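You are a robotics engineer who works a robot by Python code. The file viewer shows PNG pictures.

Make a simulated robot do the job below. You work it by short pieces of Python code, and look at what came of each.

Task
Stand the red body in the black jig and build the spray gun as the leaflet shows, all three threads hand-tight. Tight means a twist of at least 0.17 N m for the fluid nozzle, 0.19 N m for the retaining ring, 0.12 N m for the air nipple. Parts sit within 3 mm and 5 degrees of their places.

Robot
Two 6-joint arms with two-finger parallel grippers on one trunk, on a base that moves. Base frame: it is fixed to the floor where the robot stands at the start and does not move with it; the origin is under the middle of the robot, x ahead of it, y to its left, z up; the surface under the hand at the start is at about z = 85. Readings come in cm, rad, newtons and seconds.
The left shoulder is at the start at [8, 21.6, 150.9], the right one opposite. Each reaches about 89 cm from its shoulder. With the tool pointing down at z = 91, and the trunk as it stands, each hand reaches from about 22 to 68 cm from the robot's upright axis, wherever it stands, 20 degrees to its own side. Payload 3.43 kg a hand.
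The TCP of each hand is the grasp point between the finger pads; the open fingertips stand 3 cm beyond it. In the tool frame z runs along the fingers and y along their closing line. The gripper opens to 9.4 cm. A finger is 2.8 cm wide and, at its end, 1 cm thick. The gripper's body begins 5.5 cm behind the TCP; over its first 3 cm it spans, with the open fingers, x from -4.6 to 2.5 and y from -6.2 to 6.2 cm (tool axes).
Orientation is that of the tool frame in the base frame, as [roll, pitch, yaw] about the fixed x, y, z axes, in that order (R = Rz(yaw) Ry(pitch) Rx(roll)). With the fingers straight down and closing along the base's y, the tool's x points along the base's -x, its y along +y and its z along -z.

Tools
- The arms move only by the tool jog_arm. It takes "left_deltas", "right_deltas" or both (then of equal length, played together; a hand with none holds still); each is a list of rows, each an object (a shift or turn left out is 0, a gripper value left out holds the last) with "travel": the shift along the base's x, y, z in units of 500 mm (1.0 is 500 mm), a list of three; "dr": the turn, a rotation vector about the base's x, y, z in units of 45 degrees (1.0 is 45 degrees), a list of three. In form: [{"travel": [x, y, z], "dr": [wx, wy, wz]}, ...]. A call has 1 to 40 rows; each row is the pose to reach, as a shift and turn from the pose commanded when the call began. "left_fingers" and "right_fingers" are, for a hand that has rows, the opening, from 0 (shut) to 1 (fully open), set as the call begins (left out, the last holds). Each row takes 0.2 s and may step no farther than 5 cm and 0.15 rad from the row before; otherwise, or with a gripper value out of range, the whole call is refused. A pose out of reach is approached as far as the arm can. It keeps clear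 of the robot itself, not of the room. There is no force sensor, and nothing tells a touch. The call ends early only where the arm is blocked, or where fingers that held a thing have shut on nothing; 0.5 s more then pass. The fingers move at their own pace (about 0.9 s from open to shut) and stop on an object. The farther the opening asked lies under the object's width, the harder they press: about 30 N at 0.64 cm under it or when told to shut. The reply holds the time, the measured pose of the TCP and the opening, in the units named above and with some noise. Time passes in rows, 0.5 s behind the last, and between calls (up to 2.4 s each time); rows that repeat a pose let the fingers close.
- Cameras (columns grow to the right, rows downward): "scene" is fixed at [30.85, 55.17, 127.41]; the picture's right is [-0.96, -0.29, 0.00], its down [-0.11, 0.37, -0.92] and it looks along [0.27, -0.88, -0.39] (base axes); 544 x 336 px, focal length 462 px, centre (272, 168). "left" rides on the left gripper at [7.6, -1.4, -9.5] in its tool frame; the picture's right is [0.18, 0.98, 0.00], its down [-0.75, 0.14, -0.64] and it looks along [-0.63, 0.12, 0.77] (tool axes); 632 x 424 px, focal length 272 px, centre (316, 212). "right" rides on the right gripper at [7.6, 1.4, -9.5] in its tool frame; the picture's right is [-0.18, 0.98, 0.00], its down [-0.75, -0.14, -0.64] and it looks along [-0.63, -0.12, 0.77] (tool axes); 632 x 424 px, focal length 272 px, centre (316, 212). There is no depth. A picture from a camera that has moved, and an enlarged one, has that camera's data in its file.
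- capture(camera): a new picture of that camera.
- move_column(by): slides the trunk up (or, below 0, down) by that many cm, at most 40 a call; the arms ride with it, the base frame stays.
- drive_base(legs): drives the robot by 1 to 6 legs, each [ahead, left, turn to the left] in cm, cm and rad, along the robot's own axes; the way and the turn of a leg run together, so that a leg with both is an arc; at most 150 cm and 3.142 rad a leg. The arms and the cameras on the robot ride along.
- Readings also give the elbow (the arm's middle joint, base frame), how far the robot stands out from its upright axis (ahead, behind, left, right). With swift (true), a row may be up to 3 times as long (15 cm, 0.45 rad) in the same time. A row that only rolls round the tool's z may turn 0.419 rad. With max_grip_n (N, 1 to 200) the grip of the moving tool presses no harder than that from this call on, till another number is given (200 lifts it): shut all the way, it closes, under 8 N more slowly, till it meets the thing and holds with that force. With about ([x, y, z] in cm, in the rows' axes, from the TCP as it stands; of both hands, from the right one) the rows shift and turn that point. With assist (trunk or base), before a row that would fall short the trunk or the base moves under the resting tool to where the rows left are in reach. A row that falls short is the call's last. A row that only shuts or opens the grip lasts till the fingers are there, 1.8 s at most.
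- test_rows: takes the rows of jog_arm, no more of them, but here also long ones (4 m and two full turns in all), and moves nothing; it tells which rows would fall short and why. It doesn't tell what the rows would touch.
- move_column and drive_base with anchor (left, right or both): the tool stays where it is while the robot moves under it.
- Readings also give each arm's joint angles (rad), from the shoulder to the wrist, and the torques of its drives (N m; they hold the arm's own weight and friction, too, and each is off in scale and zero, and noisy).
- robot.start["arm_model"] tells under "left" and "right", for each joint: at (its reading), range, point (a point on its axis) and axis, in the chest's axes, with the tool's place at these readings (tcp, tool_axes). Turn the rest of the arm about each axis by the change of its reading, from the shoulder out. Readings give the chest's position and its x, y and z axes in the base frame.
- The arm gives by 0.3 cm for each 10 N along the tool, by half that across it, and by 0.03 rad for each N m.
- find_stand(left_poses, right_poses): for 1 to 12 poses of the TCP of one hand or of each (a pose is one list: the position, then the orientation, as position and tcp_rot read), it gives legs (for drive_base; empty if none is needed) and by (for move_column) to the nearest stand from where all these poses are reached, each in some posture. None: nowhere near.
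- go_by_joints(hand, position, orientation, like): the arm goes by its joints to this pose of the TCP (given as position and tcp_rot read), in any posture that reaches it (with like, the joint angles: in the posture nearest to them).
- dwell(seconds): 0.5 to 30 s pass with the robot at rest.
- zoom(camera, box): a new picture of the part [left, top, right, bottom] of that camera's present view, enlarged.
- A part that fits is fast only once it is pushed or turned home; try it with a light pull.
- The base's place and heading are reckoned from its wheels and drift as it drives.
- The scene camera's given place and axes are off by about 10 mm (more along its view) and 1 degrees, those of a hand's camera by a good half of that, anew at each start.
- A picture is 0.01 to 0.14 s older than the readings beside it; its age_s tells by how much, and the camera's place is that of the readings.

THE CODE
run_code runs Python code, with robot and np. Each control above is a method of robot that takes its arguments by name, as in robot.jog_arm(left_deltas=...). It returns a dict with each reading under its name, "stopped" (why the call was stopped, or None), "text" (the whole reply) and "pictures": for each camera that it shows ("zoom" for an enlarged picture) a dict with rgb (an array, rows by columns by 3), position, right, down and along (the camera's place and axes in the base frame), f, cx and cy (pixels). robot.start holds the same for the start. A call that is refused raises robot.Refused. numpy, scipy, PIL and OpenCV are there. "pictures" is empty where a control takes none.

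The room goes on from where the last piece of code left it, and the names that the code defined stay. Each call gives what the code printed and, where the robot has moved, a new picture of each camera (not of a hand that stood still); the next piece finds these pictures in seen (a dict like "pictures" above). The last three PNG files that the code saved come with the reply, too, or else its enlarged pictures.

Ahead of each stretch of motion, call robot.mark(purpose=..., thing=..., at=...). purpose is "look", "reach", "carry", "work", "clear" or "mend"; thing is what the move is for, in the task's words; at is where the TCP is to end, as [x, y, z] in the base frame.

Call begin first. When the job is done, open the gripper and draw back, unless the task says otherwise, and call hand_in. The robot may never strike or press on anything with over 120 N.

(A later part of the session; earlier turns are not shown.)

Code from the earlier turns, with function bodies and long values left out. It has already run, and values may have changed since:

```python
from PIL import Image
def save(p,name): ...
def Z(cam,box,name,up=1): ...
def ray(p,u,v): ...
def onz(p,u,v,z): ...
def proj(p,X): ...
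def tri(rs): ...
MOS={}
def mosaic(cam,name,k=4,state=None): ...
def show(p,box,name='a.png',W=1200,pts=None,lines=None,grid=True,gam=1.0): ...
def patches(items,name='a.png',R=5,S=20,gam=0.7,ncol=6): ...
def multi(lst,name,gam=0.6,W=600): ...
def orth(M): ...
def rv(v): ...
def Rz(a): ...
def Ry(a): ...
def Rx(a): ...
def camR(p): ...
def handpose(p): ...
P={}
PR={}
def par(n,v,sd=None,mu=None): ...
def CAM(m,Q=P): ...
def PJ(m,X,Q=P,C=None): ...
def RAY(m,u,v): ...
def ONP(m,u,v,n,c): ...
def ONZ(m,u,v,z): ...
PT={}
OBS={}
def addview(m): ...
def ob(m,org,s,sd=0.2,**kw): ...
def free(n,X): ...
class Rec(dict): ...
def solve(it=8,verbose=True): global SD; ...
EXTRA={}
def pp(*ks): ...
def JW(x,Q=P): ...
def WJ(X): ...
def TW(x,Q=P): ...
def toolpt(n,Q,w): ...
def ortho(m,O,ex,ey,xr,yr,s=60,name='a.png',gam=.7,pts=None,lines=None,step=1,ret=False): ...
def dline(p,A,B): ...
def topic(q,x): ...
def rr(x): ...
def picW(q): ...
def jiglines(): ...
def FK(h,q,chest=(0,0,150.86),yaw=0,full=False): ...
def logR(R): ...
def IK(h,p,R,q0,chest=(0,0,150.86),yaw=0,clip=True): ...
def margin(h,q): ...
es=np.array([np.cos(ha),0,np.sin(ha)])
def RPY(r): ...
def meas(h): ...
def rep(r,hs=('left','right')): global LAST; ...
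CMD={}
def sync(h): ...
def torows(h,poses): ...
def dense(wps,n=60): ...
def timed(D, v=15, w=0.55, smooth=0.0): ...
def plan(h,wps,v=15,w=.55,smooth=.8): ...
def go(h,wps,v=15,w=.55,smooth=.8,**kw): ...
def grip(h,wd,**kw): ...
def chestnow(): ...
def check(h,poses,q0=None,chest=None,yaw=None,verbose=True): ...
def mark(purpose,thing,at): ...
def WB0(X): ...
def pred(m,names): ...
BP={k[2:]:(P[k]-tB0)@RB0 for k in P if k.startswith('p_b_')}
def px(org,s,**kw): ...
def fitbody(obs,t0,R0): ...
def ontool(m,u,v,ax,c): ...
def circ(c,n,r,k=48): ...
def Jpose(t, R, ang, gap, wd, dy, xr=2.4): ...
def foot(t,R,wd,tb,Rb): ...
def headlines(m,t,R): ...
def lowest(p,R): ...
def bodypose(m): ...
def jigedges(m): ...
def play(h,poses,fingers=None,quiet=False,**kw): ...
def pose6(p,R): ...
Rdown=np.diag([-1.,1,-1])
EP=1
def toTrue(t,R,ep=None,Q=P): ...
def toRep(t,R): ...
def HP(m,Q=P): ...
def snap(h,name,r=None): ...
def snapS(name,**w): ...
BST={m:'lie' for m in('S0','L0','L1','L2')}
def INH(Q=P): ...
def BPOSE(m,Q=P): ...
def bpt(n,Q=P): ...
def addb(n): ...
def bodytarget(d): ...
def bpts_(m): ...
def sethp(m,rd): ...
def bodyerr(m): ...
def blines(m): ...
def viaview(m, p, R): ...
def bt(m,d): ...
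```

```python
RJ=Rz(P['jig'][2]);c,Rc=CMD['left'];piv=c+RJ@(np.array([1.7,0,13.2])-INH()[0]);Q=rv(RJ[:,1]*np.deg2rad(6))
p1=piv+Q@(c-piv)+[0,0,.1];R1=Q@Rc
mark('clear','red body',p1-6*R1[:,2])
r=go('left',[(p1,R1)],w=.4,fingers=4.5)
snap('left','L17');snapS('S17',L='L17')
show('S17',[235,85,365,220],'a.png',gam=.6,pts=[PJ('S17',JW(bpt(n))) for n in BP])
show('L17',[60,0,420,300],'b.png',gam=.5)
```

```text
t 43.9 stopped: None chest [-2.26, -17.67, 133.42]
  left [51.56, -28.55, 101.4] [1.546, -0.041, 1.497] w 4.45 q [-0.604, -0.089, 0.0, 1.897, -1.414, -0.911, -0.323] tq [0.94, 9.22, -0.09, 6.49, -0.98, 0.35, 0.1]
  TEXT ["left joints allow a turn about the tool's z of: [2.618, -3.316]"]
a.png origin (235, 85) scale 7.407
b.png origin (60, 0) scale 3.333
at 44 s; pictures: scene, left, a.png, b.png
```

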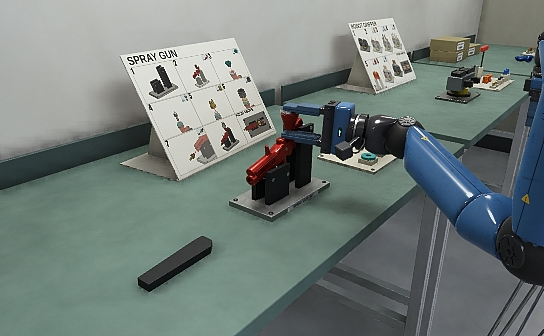

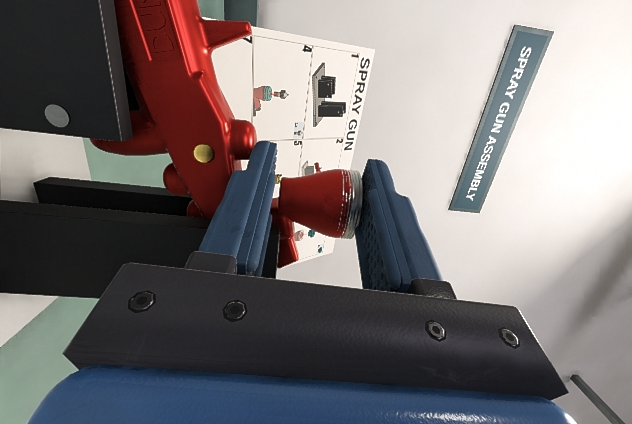

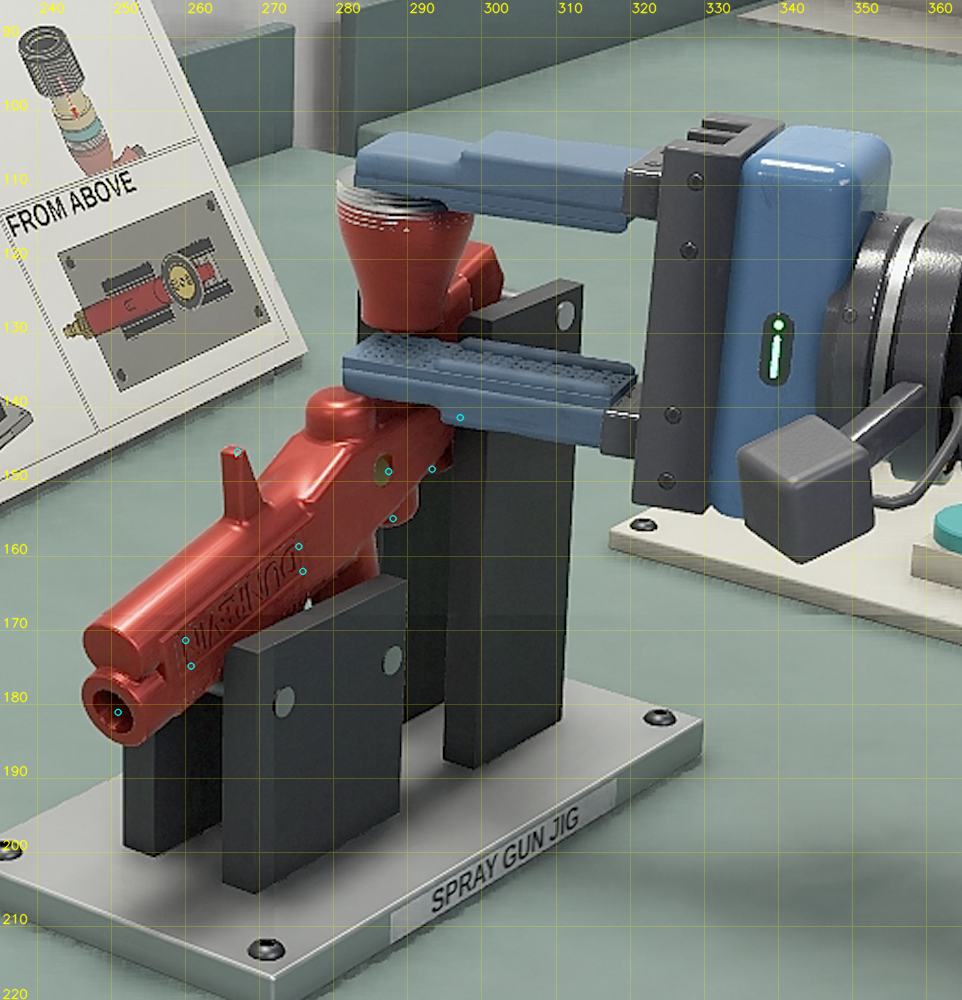

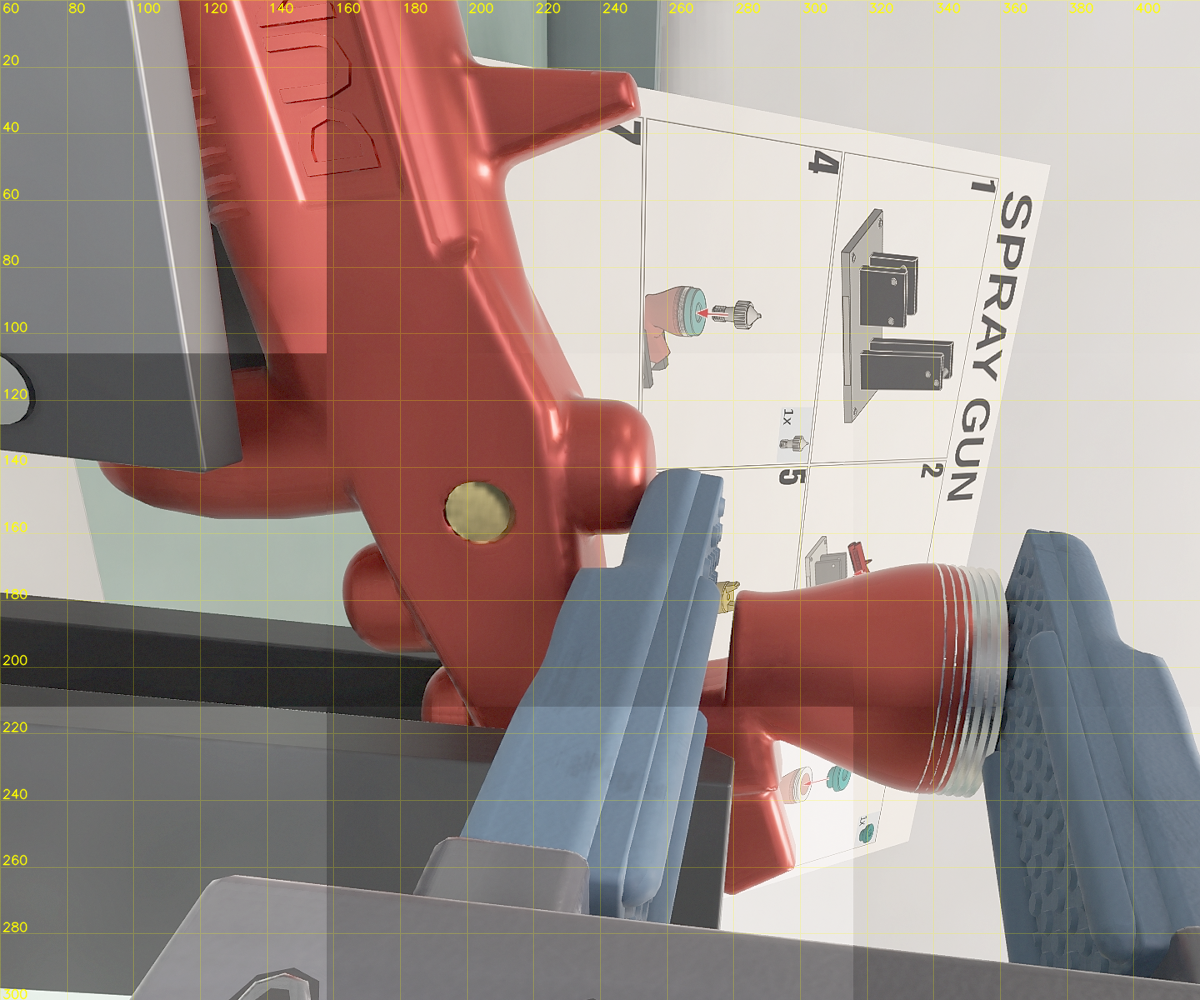

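```python
pa=p1-3.2*R1[:,2]+[0,0,.15];pb=p1-10*R1[:,2]+[0,1,1.0];Rb_=Rz(-.35)@R1
mark('clear','red body',pb)
D=dense([CMD['left'],(pa,R1),(pb,Rb_)])
ps=timed(D,6,.4,.3);check('left',ps);check('left',ps[-1:],chest=chestnow()[0]+[0,0,17.4])
r=play('left',ps)
mark('reach','teal baffle',[39,-51.9,90])
r=robot.move_column(by=17.4,anchor='left');rep(r)
snap('left','L18');snapS('S18',L='L18');CMD['left']=MOS['L18']['hp']
show('S18',[235,85,365,220],'a.png',gam=.6,pts=[PJ('S18',JW(bpt(n))) for n in BP])
show('L18',[40,0,420,290],'b.png',gam=.5,W=1330)
```

```text
rows 11 max err 0.0 min margin 0.37 max step 0.06 end [-0.685 -0.423  0.     2.198 -1.334 -0.643 -0.35 ]
rows 1 max err 0.0 min margin 0.81 max step 0 end [-0.685 -0.338  0.     1.581 -2.026 -0.706  0.514]
t 46.5 stopped: None chest [-2.26, -17.66, 133.42]
  left [41.51, -26.54, 102.1] [1.548, -0.04, 1.144] w 4.45 q [-0.696, -0.422, 0.0, 2.199, -1.342, -0.656, -0.346] tq [0.51, 3.29, -0.27, 6.53, -0.76, 0.28, 0.05]
  TEXT ["left joints allow a turn about the tool's z of: [2.618, -3.316]"]
t 49.5 stopped: None chest [-2.27, -17.56, 150.78]
  left [41.52, -26.59, 102.06] [1.546, -0.038, 1.146] w 4.45 q [-0.698, -0.335, 0.0, 1.576, -2.016, -0.721, 0.508] tq [0.65, 4.03, -0.16, 5.76, -0.66, -0.7, 0.04]
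  right [-4.87, -91.95, 109.73] [-3.141, -0.001, 2.772] w 9.41 q [1.25, 0.504, 0.0, 1.477, 0.0, -1.981, -1.25] tq [0.02, 19.1, -0.87, 1.72, -0.12, 0.25, -0.07]
a.png origin (235, 85) scale 7.407
b.png origin (40, 0) scale 3.448
at 50 s; pictures: scene, right, left, a.png, b.png
```

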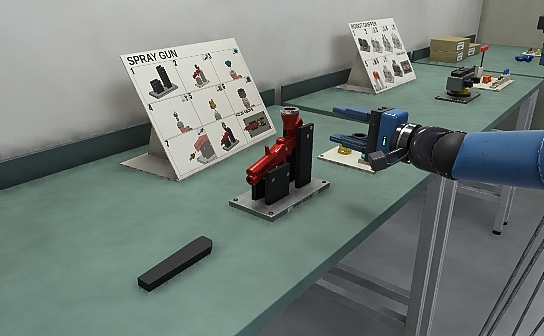

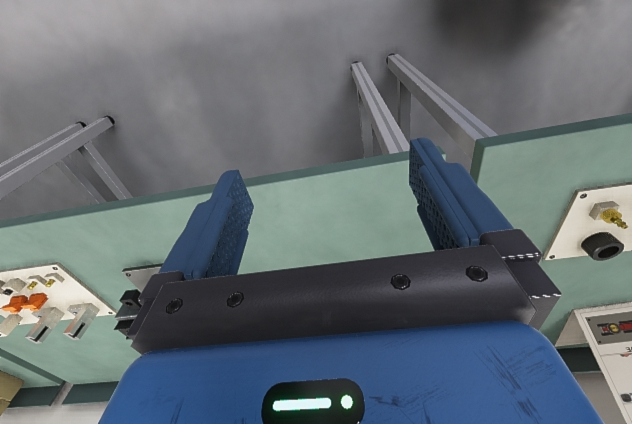

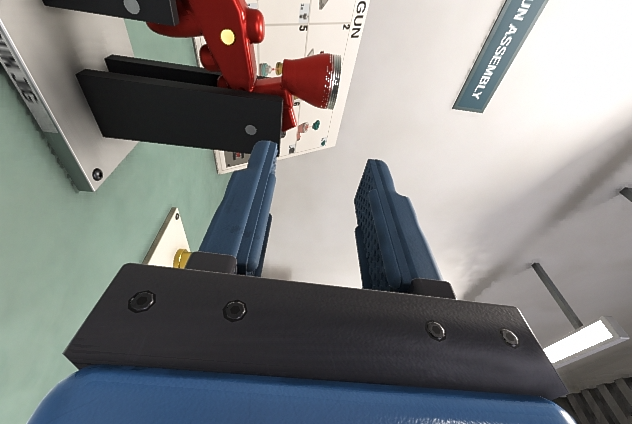

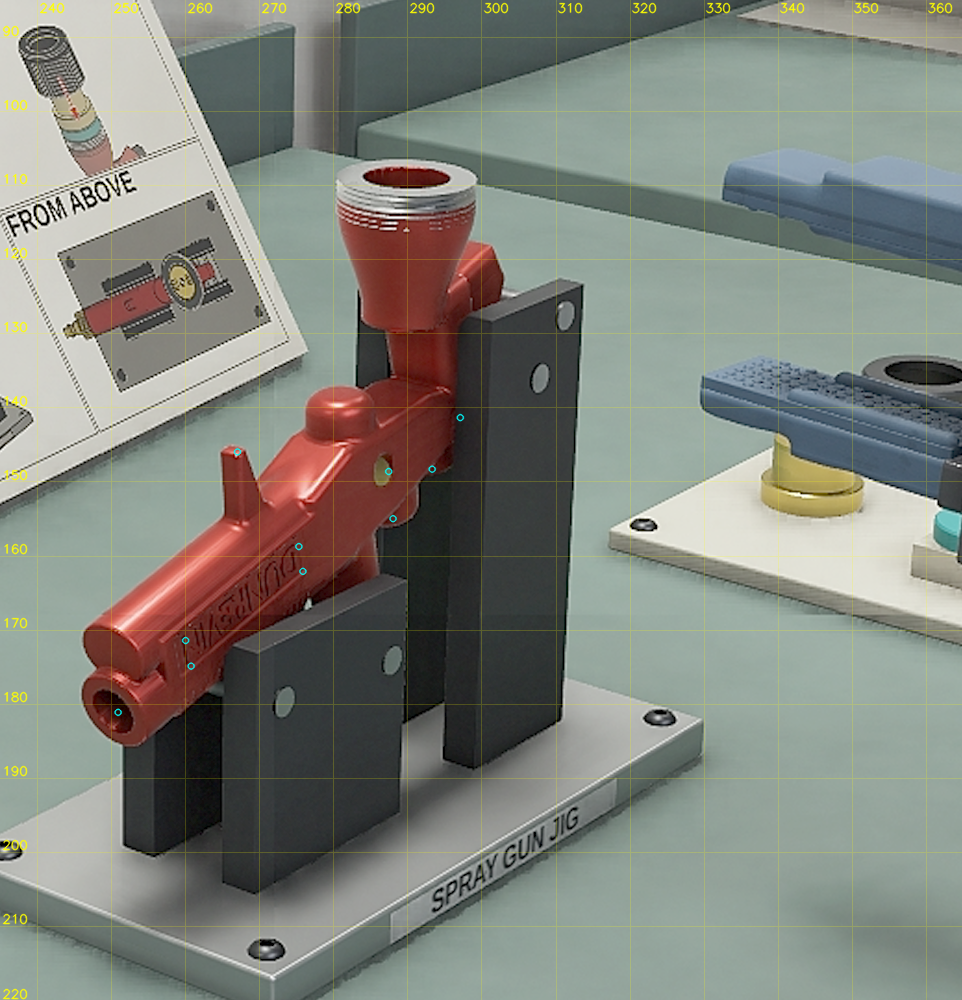

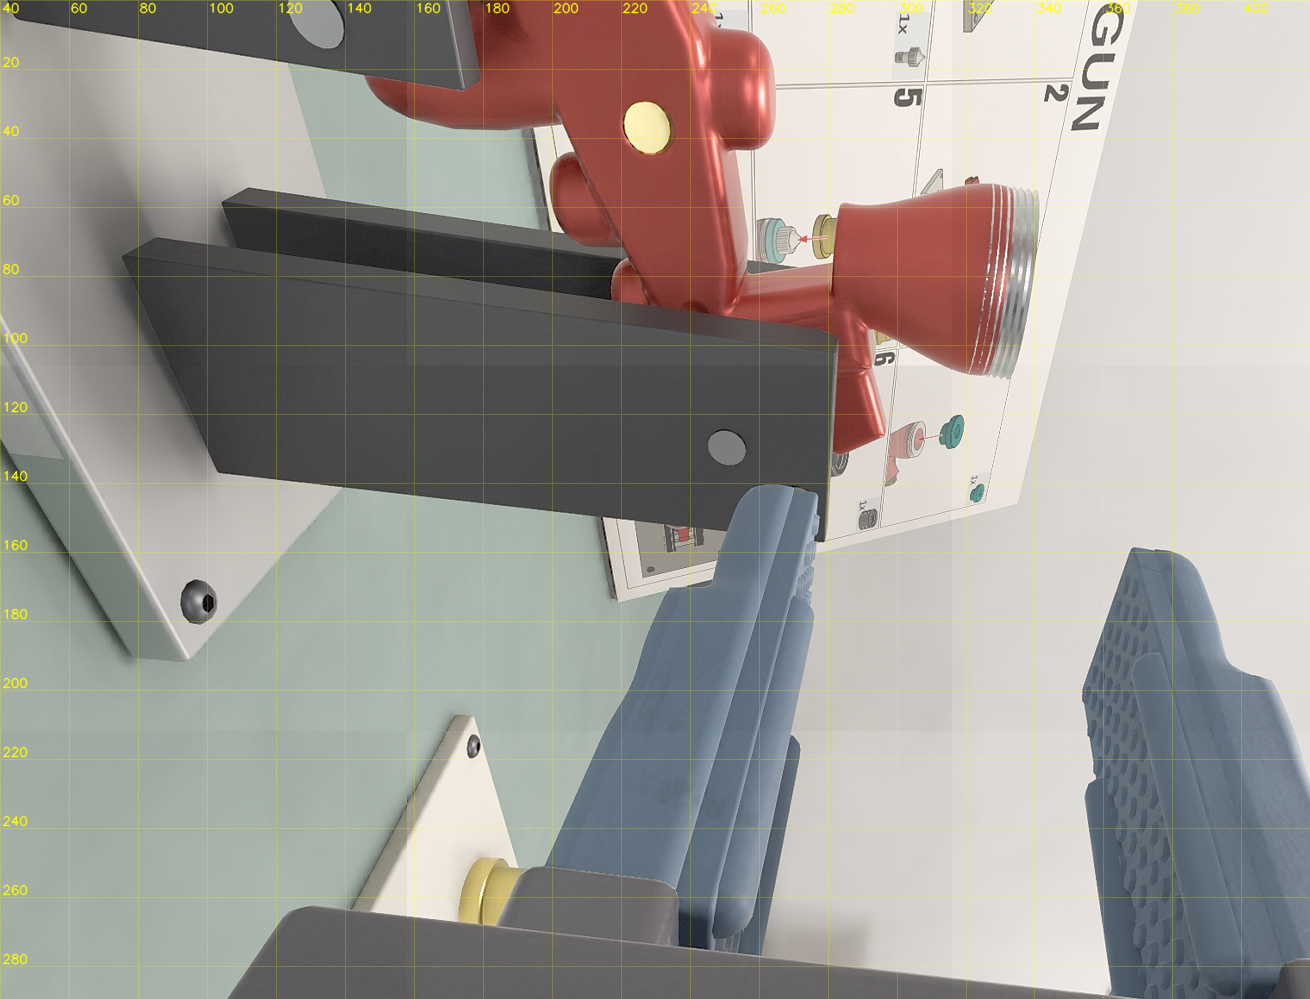

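```python
from scipy.ndimage import map_coordinates,gaussian_filter1d
par('seat',np.zeros(6),[1,.04,1,.008,.1,.006])
ob('S18',(235,85),7.407,sd=.25,b_hole=(383,470),b_inlet=(112.5,710),b_tip=(233,448))
ob('L18',(40,0),3.448,sd=.3,b_hole=(646,128),pin3n=(727,447),ln1to=(463,90),ln1ti=(480,79),tn0bo=(122,256),tn0bi=(156,237),tf0bi=(222,202),tf0bo=(248,187),tn1bo=(218,472),jspm=(199,602),jptpm=(187,661),tn0to=(837,354),tsmp=(474,746))
ob('L17',(60,0),3.333,sd=.5,b_hole=(478,513),b_D1=(306,178),b_D2=(381,167),b_tip=(637,92),ln1to=(204,472),ln1ti=(242,461))
def sdist(C,E):
    d=C[1:]-C[:-1];L=np.linalg.norm(d,axis=1);u=d/L[:,None];W=E[:,None]-C[None,:-1]
    s=np.clip((W*u).sum(-1),0,L);D=np.linalg.norm(W-s[...,None]*u,axis=-1);i=D.argmin(1);k=np.arange(len(E))
    return W[k,i,0]*u[i,1]-W[k,i,1]*u[i,0]
def samp(m,uv):
    p=MOS[m];q=(uv-np.array(p.get('off',(0,0))))*p['k']-.5
    return np.stack([map_coordinates(p['img'][...,c],[q[...,1],q[...,0]],order=1,output=float) for c in range(3)],-1)
def edges(m,C,rng=1.5,thr=4,sel=None):
    T=np.gradient(C,axis=0);N=np.c_[T[:,1],-T[:,0]];N/=np.linalg.norm(N,axis=1)[:,None];s=np.arange(-rng,rng+.01,.0625)
    I=np.sqrt(samp(m,C[:,None]+s[None,:,None]*N[:,None])*255);G=np.linalg.norm(gaussian_filter1d(I,4,axis=1,order=1,mode='nearest'),axis=-1)*4
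    i=G.argmax(1);ok=(G.max(1)>thr)&(i>2)&(i<len(s)-3);E=C+s[i][:,None]*N
    if sel is not None: ok&=sel(E)
    return E[ok]
CIRC={}
def addcirc(key,m,fn,rng=1.5,thr=4,sel=None,sd=.2,E=None):
    addview(m)
    if E is None: E=edges(m,PJ(m,circ(*fn(P),60)),rng,thr,sel)
    CIRC[key]=(m,fn,E);w=sd*np.sqrt(max(len(E)/6,1))
    EXTRA[key]=lambda Q:sdist(PJ(m,circ(*fn(Q),120),Q),E)/w
def showc(m,box,name,**kw):
    cs=[c for c in CIRC.values() if c[0]==m]
    show(m,box,name,pts=[e for c in cs for e in c[2]],lines=[PJ(m,circ(*c[1](P))) for c in cs],**kw)
solve();pp('seat','h_L18')
par('head',[2.2,17.25,1.17,1.84])
def headc(Q,dz=0): t,R=BPOSE('S18',Q);return t+R@[Q['head'][0],0,Q['head'][1]+dz],R[:,2]
addcirc('bore18','S18',lambda Q:(*headc(Q),Q['head'][2]),rng=.7)
def raydist(m,uv,c,n,Q=P):
    t,R,f,k1=CAM(m,Q);p=MOS[m];d=R@np.r_[(np.array(uv)-[p['cx'],p['cy']])/f,1];w=np.cross(d,n);return (c-t)@w/np.linalg.norm(w)
solve();pp('seat','head')
showc('S18',[276,102,304,120],'a.png',gam=.8)
show('L18',[275,45,355,120],'b.png',gam=.7,lines=[PJ('L18',circ(*headc(P),1.8))])
```

```text
rms 0.7471512533792289 n 249
  big ('S0', 'jptmp') [-0.057 -0.547]
  big ('L1', 'ln0ti') [-0.03  -1.021]
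  big ('L12', 'lf0to') [-0.039  0.762]
  big ('L18', 'jptpm') [0.823 0.203]
seat [-0.215  0.002  0.082 -0.001  0.009  0.002] +- [0.053 0.031 0.057 0.007 0.005 0.005]
h_L18 [ 0.041 -0.036  0.064  0.     0.    -0.   ] +- [0.053 0.051 0.04  0.001 0.001 0.001]
rms 0.7086420829210893 n 250
  big ('S0', 'jptmp') [-0.056 -0.546]
  big ('L1', 'ln0ti') [-0.03  -1.021]
  big ('L12', 'lf0to') [-0.039  0.762]
  big ('L18', 'jptpm') [0.823 0.203]
seat [-0.215  0.002  0.081 -0.002  0.009  0.002] +- [0.053 0.031 0.056 0.007 0.005 0.005]
head [ 2.174 17.17   1.167  1.84 ] +- [ 0.118  0.064  0.034 50.   ]
a.png origin (276, 102) scale 42.857
b.png origin (275, 45) scale 13.333
at 50 s; pictures: a.png, b.png
```

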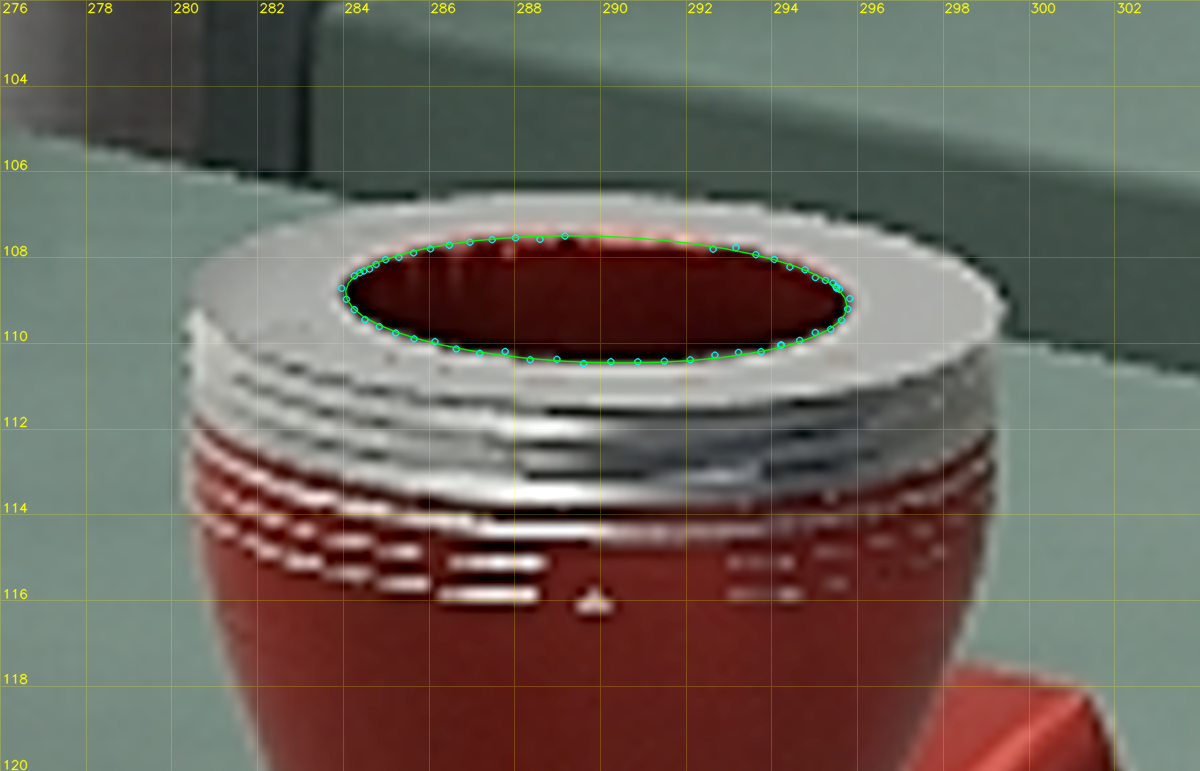

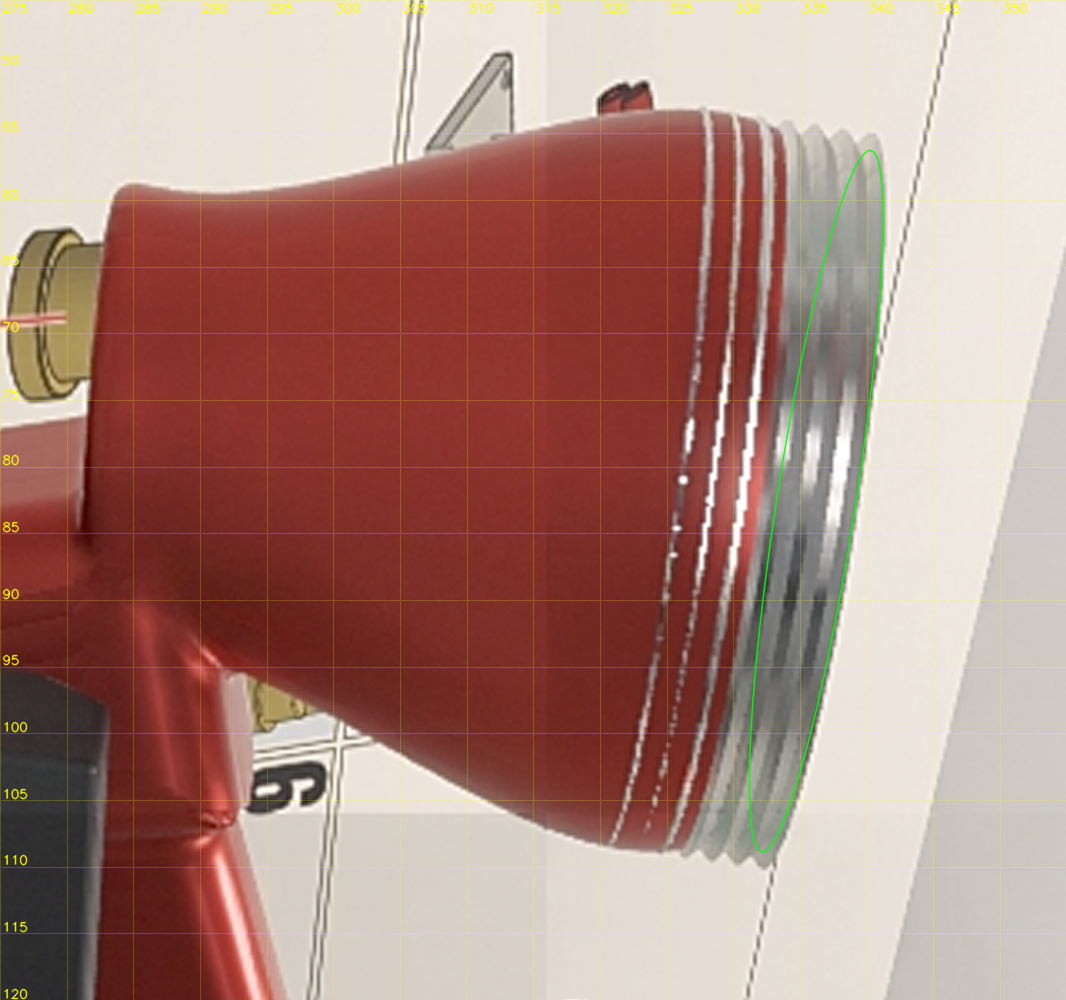

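```python
par('rcrest',1.87)
for i,uv in enumerate([(872,134),(843,129),(815,125),(765,868),(738,865),(712,862)]):
    EXTRA['crest%d'%i]=lambda Q,uv=(275+uv[0]/13.333,45+uv[1]/13.333):(abs(raydist('L18',uv,*headc(Q),Q))-Q['rcrest'])/.02
solve(verbose=False);print(headc(P),P['rcrest'])
def Rd(head_deg): return Rz(np.deg2rad(head_deg)-np.pi)@Rdown   # tool down, tool x at this heading
t,R=meas('right');CMD['right']=((t+LAST['right_position'])/2,R)
tt=P['p_tealtop'].copy();print(tt)
mark('reach','teal baffle',tt+[0,0,2.5])
ps=plan('right',[((19,-81,104),Rd(151)),((36,-60,98.5),Rd(144)),toRep(tt+[0,0,6],Rd(141))],v=22,smooth=1.0);check('right',ps)
r=play('right',ps,fingers=5.0)
snap('right','R19');snapS('S19',R='R19')
show('R19',[0,0,632,300],'a.png',W=1580,gam=.8)
show('S0',[332,128,402,170],'b.png',W=1400,gam=.8)
```

```text
(array([ 53.675, -30.182, 103.481]), array([-0.001, -0.009,  1.   ])) [1.88]
[ 38.956 -51.856  87.657]
rows 18 max err 0.0 min margin 0.02 max step 0.12 end [-0.107  0.212  0.     1.412  0.    -1.624  0.419]
t 53.6 stopped: None chest [-2.29, -17.54, 150.75]
  right [39.06, -51.48, 93.69] [3.138, 0.001, 2.465] w 4.98 q [-0.11, 0.208, 0.0, 1.419, 0.003, -1.627, 0.419] tq [-0.02, 13.7, -0.86, 2.19, 0.01, -0.1, -0.1]
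  TEXT ["right joints allow a turn about the tool's z of: [2.443, -3.316]"]
a.png origin (0, 0) scale 2.5
b.png origin (332, 128) scale 20.0
at 54 s; pictures: scene, right, a.png, b.png
```

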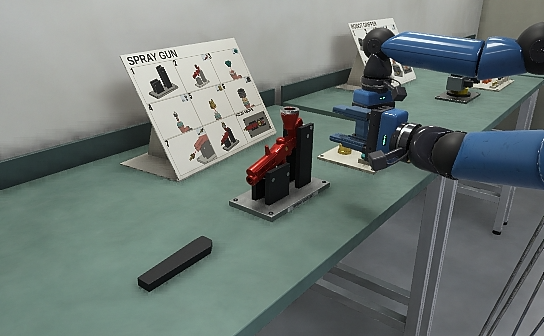

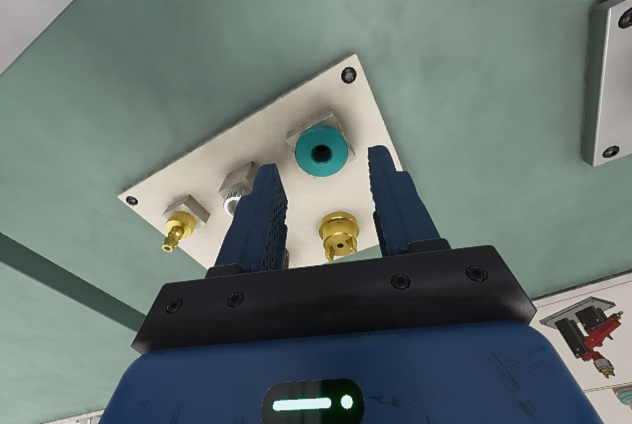

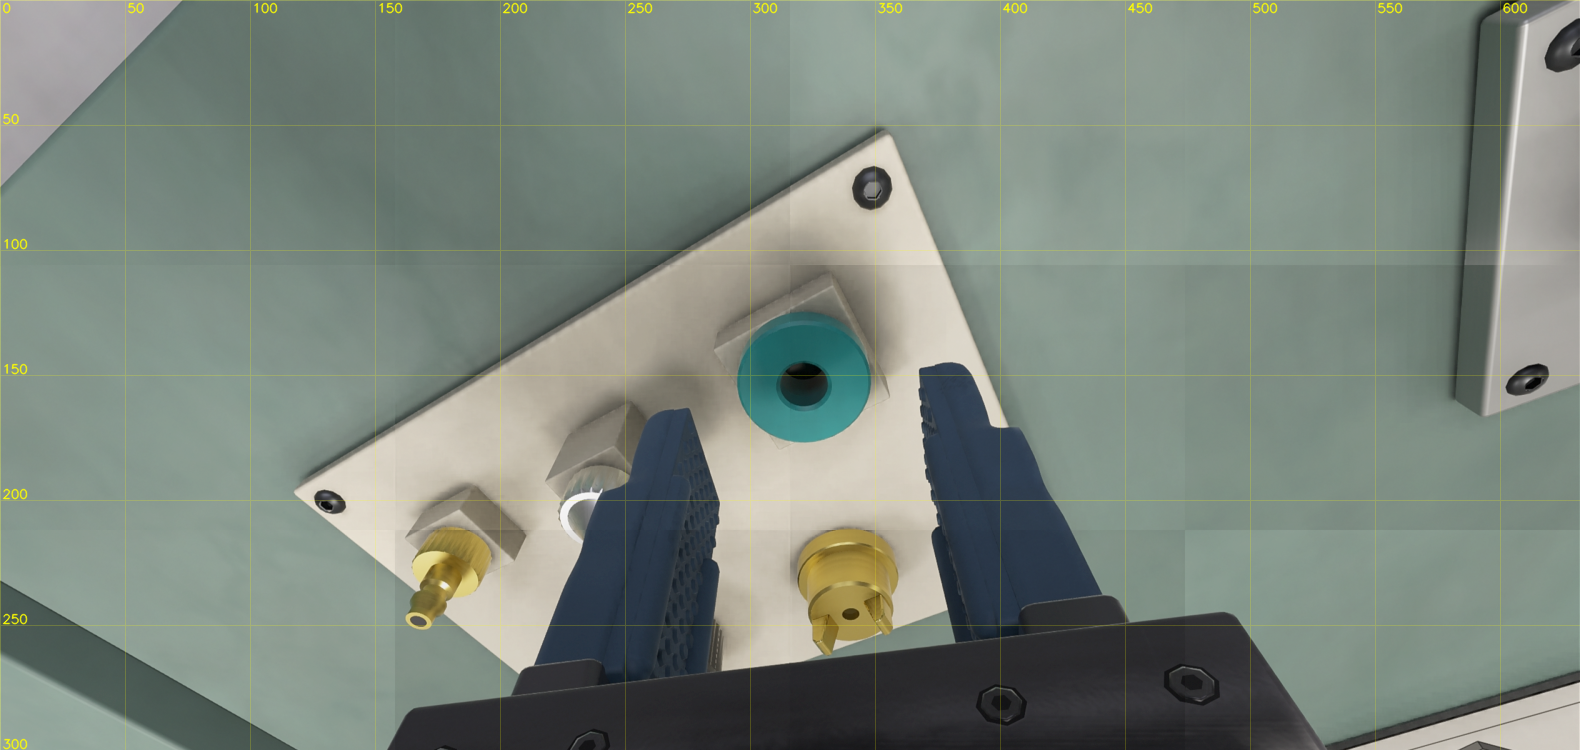

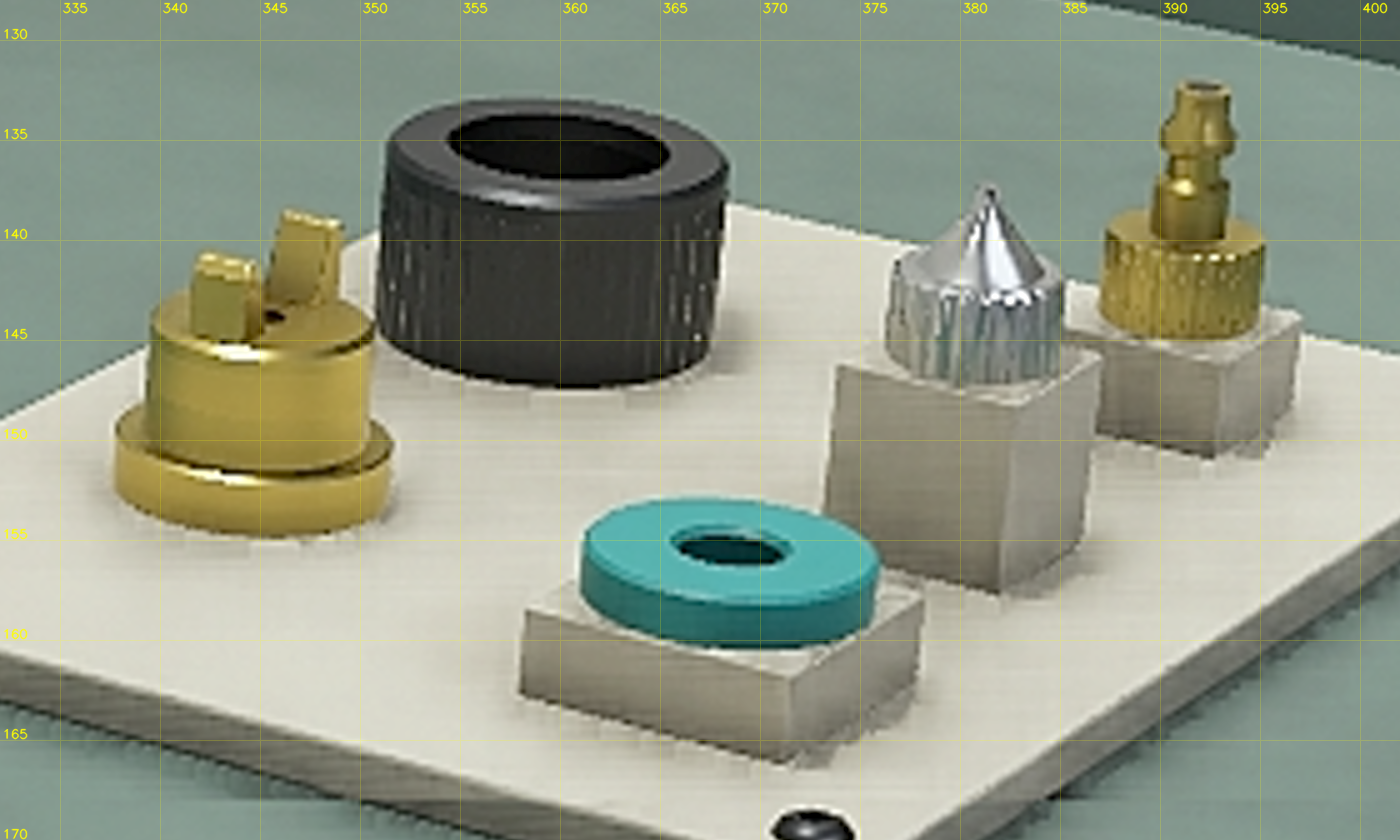

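```python
ob('R19',(0,0),2.5,sd=.35,tsmm=(872,188),tspm=(330,502),tptpm=(293,491),jspp=(1527.5,380),jptpp=(1484,417),tealtop=(804,386.5),niptop=(418.5,621),caphole=(850.5,613.5))
ob('S0',(332,128),20,caphole=(264,316))
ob('R19',(0,0),2.5,sd=.5,Rtpm=(689,408),Rtpp=(919,368))
solve();pp('c_right','h_R19','p_tealtop','p_niptop','p_caphole','zt','tp')
zT=P['zt'][0]+P['tp'][2]
def s0(x,y): return (332+x/20,128+y/20)
def onvert(m,uv,X):
    o,d=RAY(m,*uv);s=(X[:2]-o[:2])@d[:2]/(d[:2]@d[:2]);return o+s*d
for n,b,t in(('teal',(790,765),(792,677)),('noz',(1000,594),(1009,402)),('nip',(1216,458),(1222,363))):
    X=ONZ('S0',*s0(*b),zT);print(n,X,onvert('S0',s0(*t),X))
def profile(m,c,prof,n=(0,0,1)): return [PJ(m,circ(np.array(c)+np.array(n)*z,n,r)) for z,r in prof]
tt=P['p_tealtop'];nt=P['p_niptop'];ch=P['p_caphole']
cN=ONZ('S0',*s0(972,348),88.3);cR=ONZ('S0',*s0(545,326),zT);print(cN,cR,onvert('S0',s0(989,184),cN),onvert('S0',s0(559,146),cR))
def allprof(m): return profile(m,tt,[(0,1.65),(-.6,1.65)])+profile(m,nt,[(-1.95,1.0),(-3.05,1.0)])+profile(m,ch,[(-.1,1.3),(zT-ch[2],1.63),(zT-ch[2]+.6,1.63)])+profile(m,cN,[(0,1.02),(1.0,1.02)])+profile(m,cR,[(0,2.15),(2.45,2.15),(2.55,1.38)])
show('S0',[332,128,402,170],'a.png',W=1400,gam=.8,lines=allprof('S0'),grid=False)
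show('R19',[150,100,380,275],'b.png',W=1380,gam=.8,lines=allprof('R19'),grid=False)
```

```text
rms 0.698692339650137 n 267
  big ('S0', 'jptmp') [-0.052 -0.538]
  big ('L1', 'ln0ti') [-0.029 -1.023]
  big ('L12', 'lf0to') [-0.036  0.762]
  big ('L18', 'jptpm') [0.822 0.19 ]
c_right [-0.361  0.163 -1.278  0.011 -0.01  -0.002] +- [0.01  0.026 0.046 0.001 0.001 0.001]
h_R19 [ 0.029 -0.013  0.065 -0.    -0.    -0.   ] +- [0.058 0.056 0.047 0.001 0.001 0.001]
p_tealtop [ 38.962 -51.871  87.666] +- [0.057 0.069 0.05 ]
p_niptop [ 34.336 -64.025  90.423] +- [0.062 0.078 0.049]
p_caphole [ 45.566 -57.067  88.201] +- [0.07  0.093 0.074]
zt [85.095] +- [0.046]
tp [10.969  7.969  0.653] +- [0.023 0.019 0.03 ]
teal [ 37.871 -49.727  85.748] [ 37.955 -49.722  86.886]
noz [ 35.912 -56.53   85.748] [ 36.065 -56.524  88.326]
nip [ 33.59  -62.655  85.748] [ 33.66  -62.653  87.074]
[ 36.687 -58.547  88.3  ] [ 42.716 -65.032  85.748] [ 36.699 -58.547  90.513] [ 42.748 -65.029  88.342]
a.png origin (332, 128) scale 20.0
b.png origin (150, 100) scale 5.714
at 54 s; pictures: a.png, b.png
```

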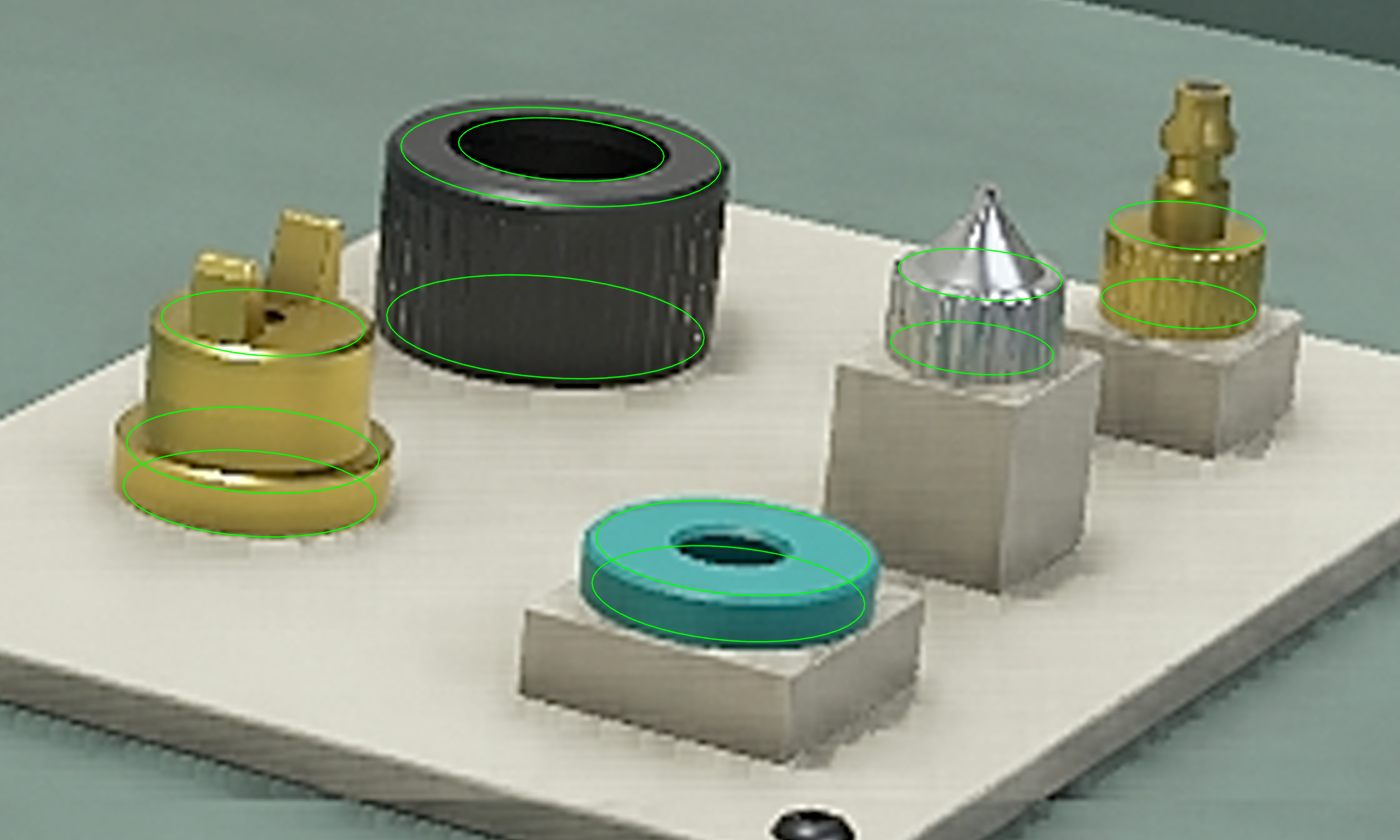

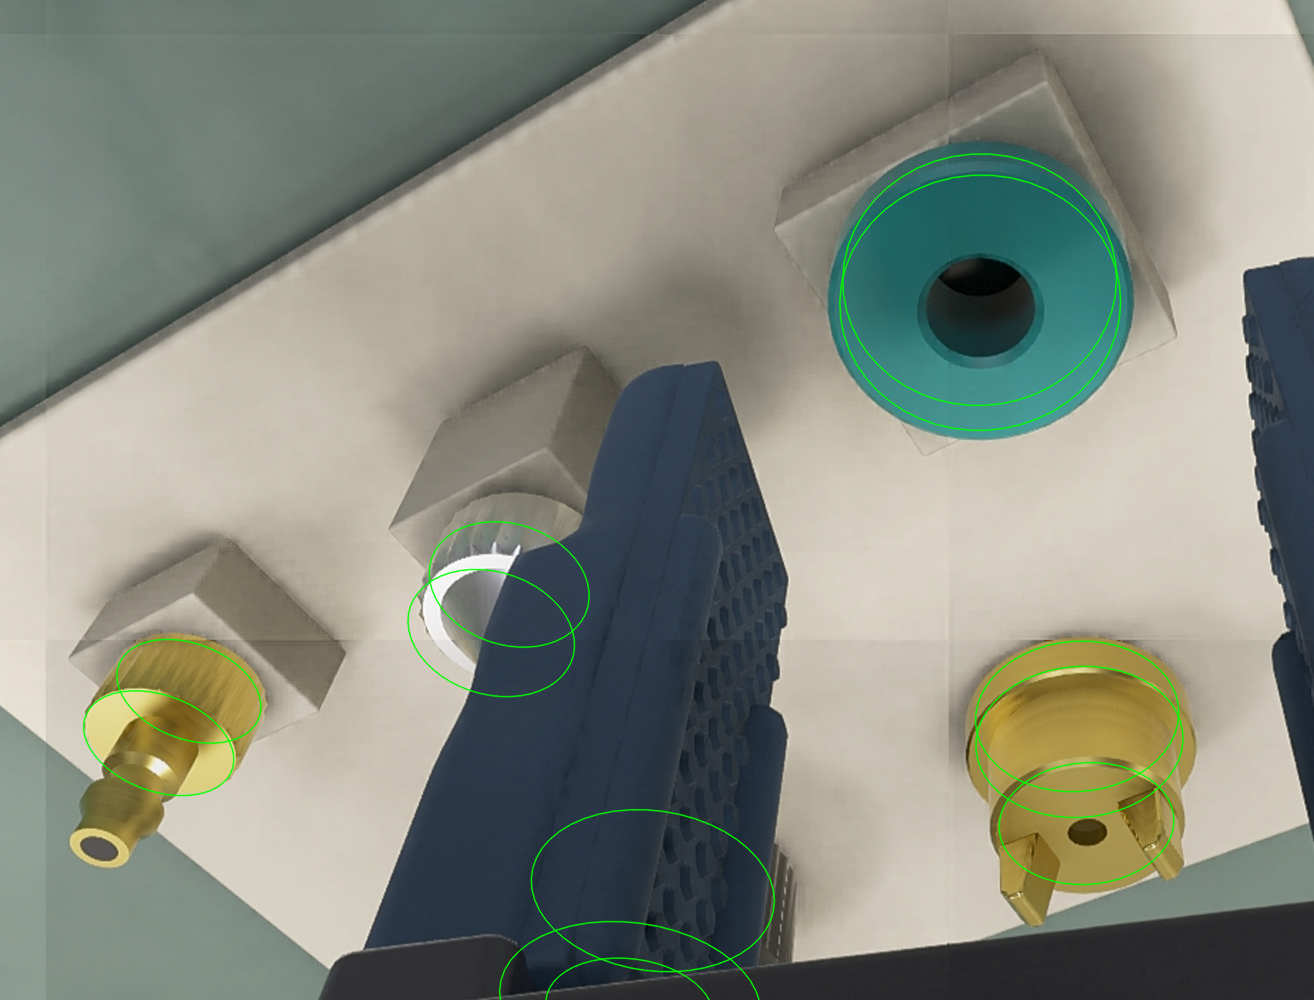

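```python
def r19(x,y): return (150+x/5.714,100+y/5.714)
for n,a,b in(('teal',(792,677),(1047,80)),('noz',(1009,402),(546,449)),('nip',(1222,363),(193,591))): print(n,tri([RAY('S0',*s0(*a)),RAY('R19',*r19(*b))]))
pT=np.array([tt[0],tt[1],90.14])
mark('reach','teal baffle',pT)
go('right',[viaview('R19',pT,Rd(141))],v=6)
r=grip('right',0,max_grip_n=20)
def snapbox(cam,name,box,**w):
    # one enlarged picture as a view
    z=robot.zoom(camera=cam,box=box)['pictures']['zoom'];W,H,f0=(544,336,461.6) if cam=='scene' else (632,424,272.)
    if cam=='scene': f0=MOS['S0']['f']
    k=z['f']/f0;p={q:np.array(z[q]) for q in('position','right','down','along')}
    p.update(f=f0,cx=W/2,cy=H/2,img=np.array(z['rgb'],np.uint8),k=k,cam=cam,name=name,off=(W/2-z['cx']/k,H/2-z['cy']/k));MOS[name]=p
    if cam=='scene': p['with']=w
    else: sethp(name,LAST);p['w']=LAST[cam+'_grip_width'];p['ep']=EP;p['cmd']=CMD[cam]
snapbox('right','R20',[250,120,408,226])
show('R20',[250,120,408,226],'a.png',lines=profile('R20',tt,[(-.05,1.8),(0,.73)]))
```

```text
teal (array([ 37.936, -49.533,  86.956]), [0.0073477074614828886, 0.00734770746148651])
noz (array([ 36.004, -56.391,  88.361]), [0.056458816769966585, 0.056458816769947434])
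nip (array([ 33.635, -62.417,  87.154]), [0.01952968654575969, 0.019529686545774586])
t 55.2 stopped: None chest [-2.26, -17.55, 150.75]
  right [39.13, -51.81, 89.99] [3.141, -0.006, 2.458] w 4.98 q [-0.101, 0.229, 0.0, 1.278, 0.002, -1.511, 0.417] tq [0.17, 13.9, -0.74, 2.24, -0.05, 0.19, -0.11]
  TEXT ["right joints allow a turn about the tool's z of: [2.443, -3.316]"]
t 56.8 stopped: None chest [-2.27, -17.54, 150.75]
  right [39.16, -51.8, 90.02] [3.141, -0.006, 2.458] w 3.51 q [-0.101, 0.23, 0.0, 1.276, 0.002, -1.511, 0.417] tq [-0.01, 14.04, -0.72, 1.81, -0.15, 0.01, -0.06]
  TEXT ["right joints allow a turn about the tool's z of: [2.443, -3.316]"]
a.png origin (250, 120) scale 7.595
at 57 s; pictures: scene, right, a.png
```

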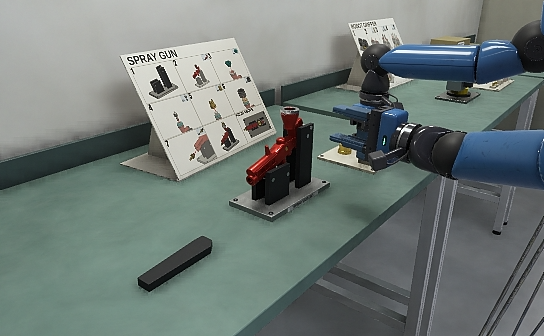

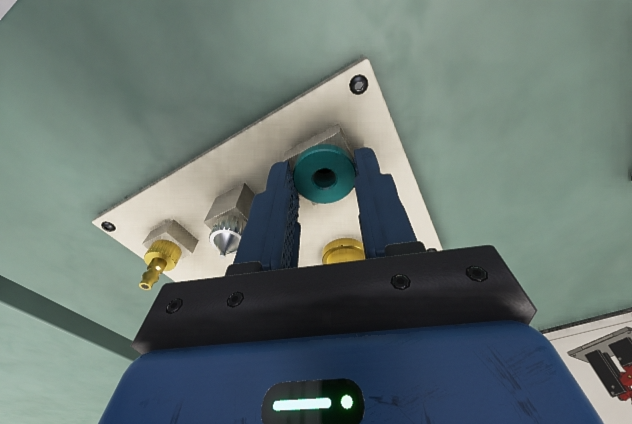

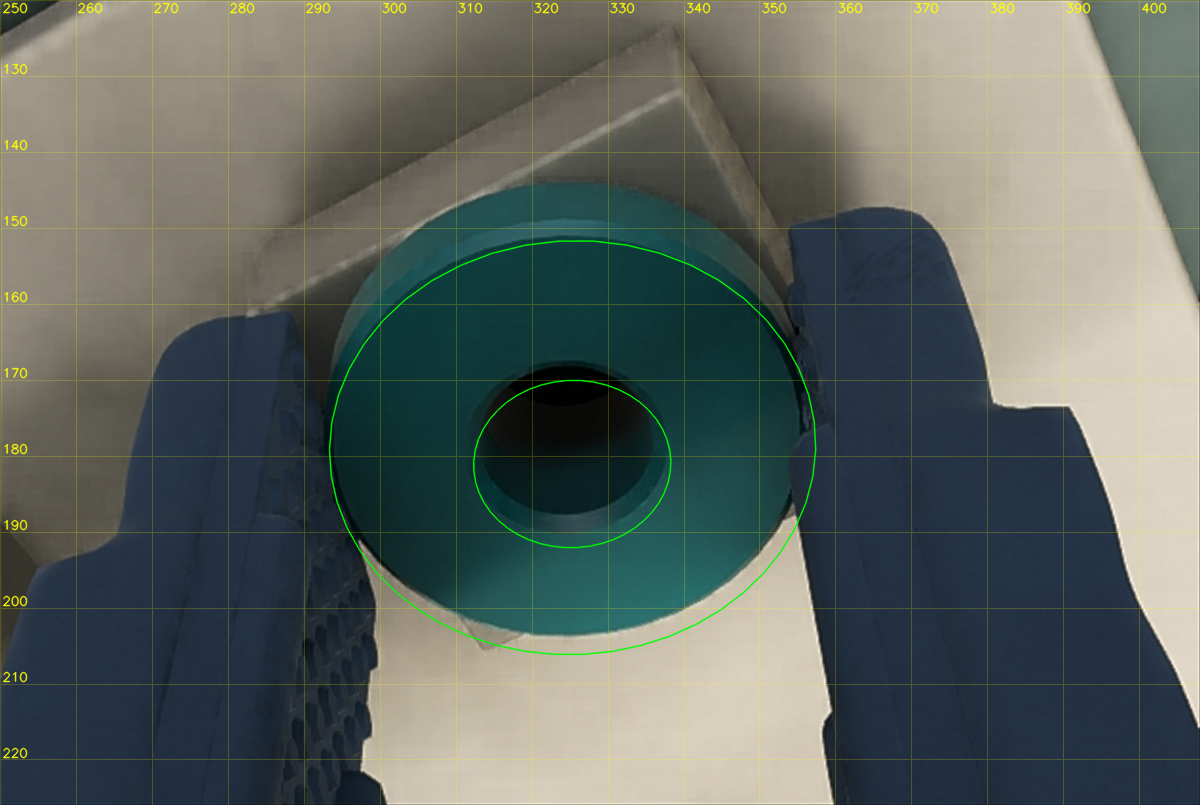

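```python
snap('right','R20')
hc,hn=headc(P)
mark('carry','teal baffle',hc+[0,0,3.15])
c,Rc=CMD['right']
ps=plan('right',[(c+[0,0,7],Rc),((48.5,-39,108),Rc),toRep(hc+[0,0,5.5],Rd(141))],v=13,smooth=.5);check('right',ps)
r=play('right',ps)
def look(n,sbox=[250,50,341,125],lbox=[280,20,438,126],rbox=[220,90,431,231]):
    snapbox('right','R%s'%n,rbox);snapbox('scene','S%s'%n,sbox,R='R%s'%n,L='L18')
    snapbox('left','L%s'%n,lbox);MOS['L%s'%n]['same']='L18';MOS['L%s'%n]['with']={'R':'R%s'%n};P.pop('h_L%s'%n)
def HP(m,Q=P):
    m=MOS[m].get('same',m);p=MOS[m];t,R=toTrue(*p['hp'],p.get('ep',0),Q);e=Q['h_'+m];return t+e[:3],rv(e[3:])@R
def addview(m):
    if MOS[m]['cam']!='scene' and 'h_'+m not in P and 'same' not in MOS[m]: par('h_'+m,np.zeros(6),[.1]*3+[.001]*3)
def whole(m): p=MOS[m];o=p.get('off',(0,0));return [round(o[0],1),round(o[1],1),o[0]+p['img'].shape[1]/p['k'],o[1]+p['img'].shape[0]/p['k']]
def side(m,c,zr,xr=(-3.5,3.5),s=100,lines=None,gam=.7,step=.5):
    # picture on the upright plane through c that faces the camera; heights are absolute z
    d=np.array(c)-CAM(m)[0];d[2]=0;d/=np.linalg.norm(d);e=np.array([d[1],-d[0],0])
    return ortho(m,[c[0],c[1],0],e,[0,0,1],xr,zr,s=s,ret=True,step=step,lines=lines,gam=gam)
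def sides(n,zr,name='a.png',c=None,**kw):
    c=headc(P)[0] if c is None else c
    Image.fromarray(np.hstack([side(m+str(n),c,zr,lines=[[(0,zr[0]),(0,zr[1])]],**kw) for m in 'LS'])).save(name)
look(21);snap('right','R21');snapS('S21',R='R21',L='L18')
sides(21,(102,109))
show('R21',[120,0,500,280],'b.png',gam=.7,lines=jigedges('R21')+profile('R21',hc,[(0,1.87),(0,1.17)]),pts=bpts_('R21'))
patches(pred('S21',['Rg1','Rg2','Rg3','Rg4','Rtpp','Rtpm'])+pred('S21',['Lg1','Lg2','Lg3','Lg4'])+pred('L21',['Rtpp','Rtpm']),'c.png')
```

```text
rows 17 max err 0.0 min margin 0.08 max step 0.08 end [-0.553  0.682  0.     1.147  0.    -1.829  0.864]
t 60.5 stopped: None chest [-2.24, -17.52, 150.75]
  right [54.07, -29.96, 109.06] [3.139, -0.002, 2.457] w 3.51 q [-0.553, 0.682, 0.0, 1.147, 0.003, -1.829, 0.869] tq [0.18, 21.33, -0.77, 2.4, 0.01, 0.17, -0.1]
  TEXT ["right joints allow a turn about the tool's z of: [2.094, -3.84]"]
b.png origin (120, 0) scale 3.158
at 61 s; pictures: scene, right, a.png, b.png, c.png
```

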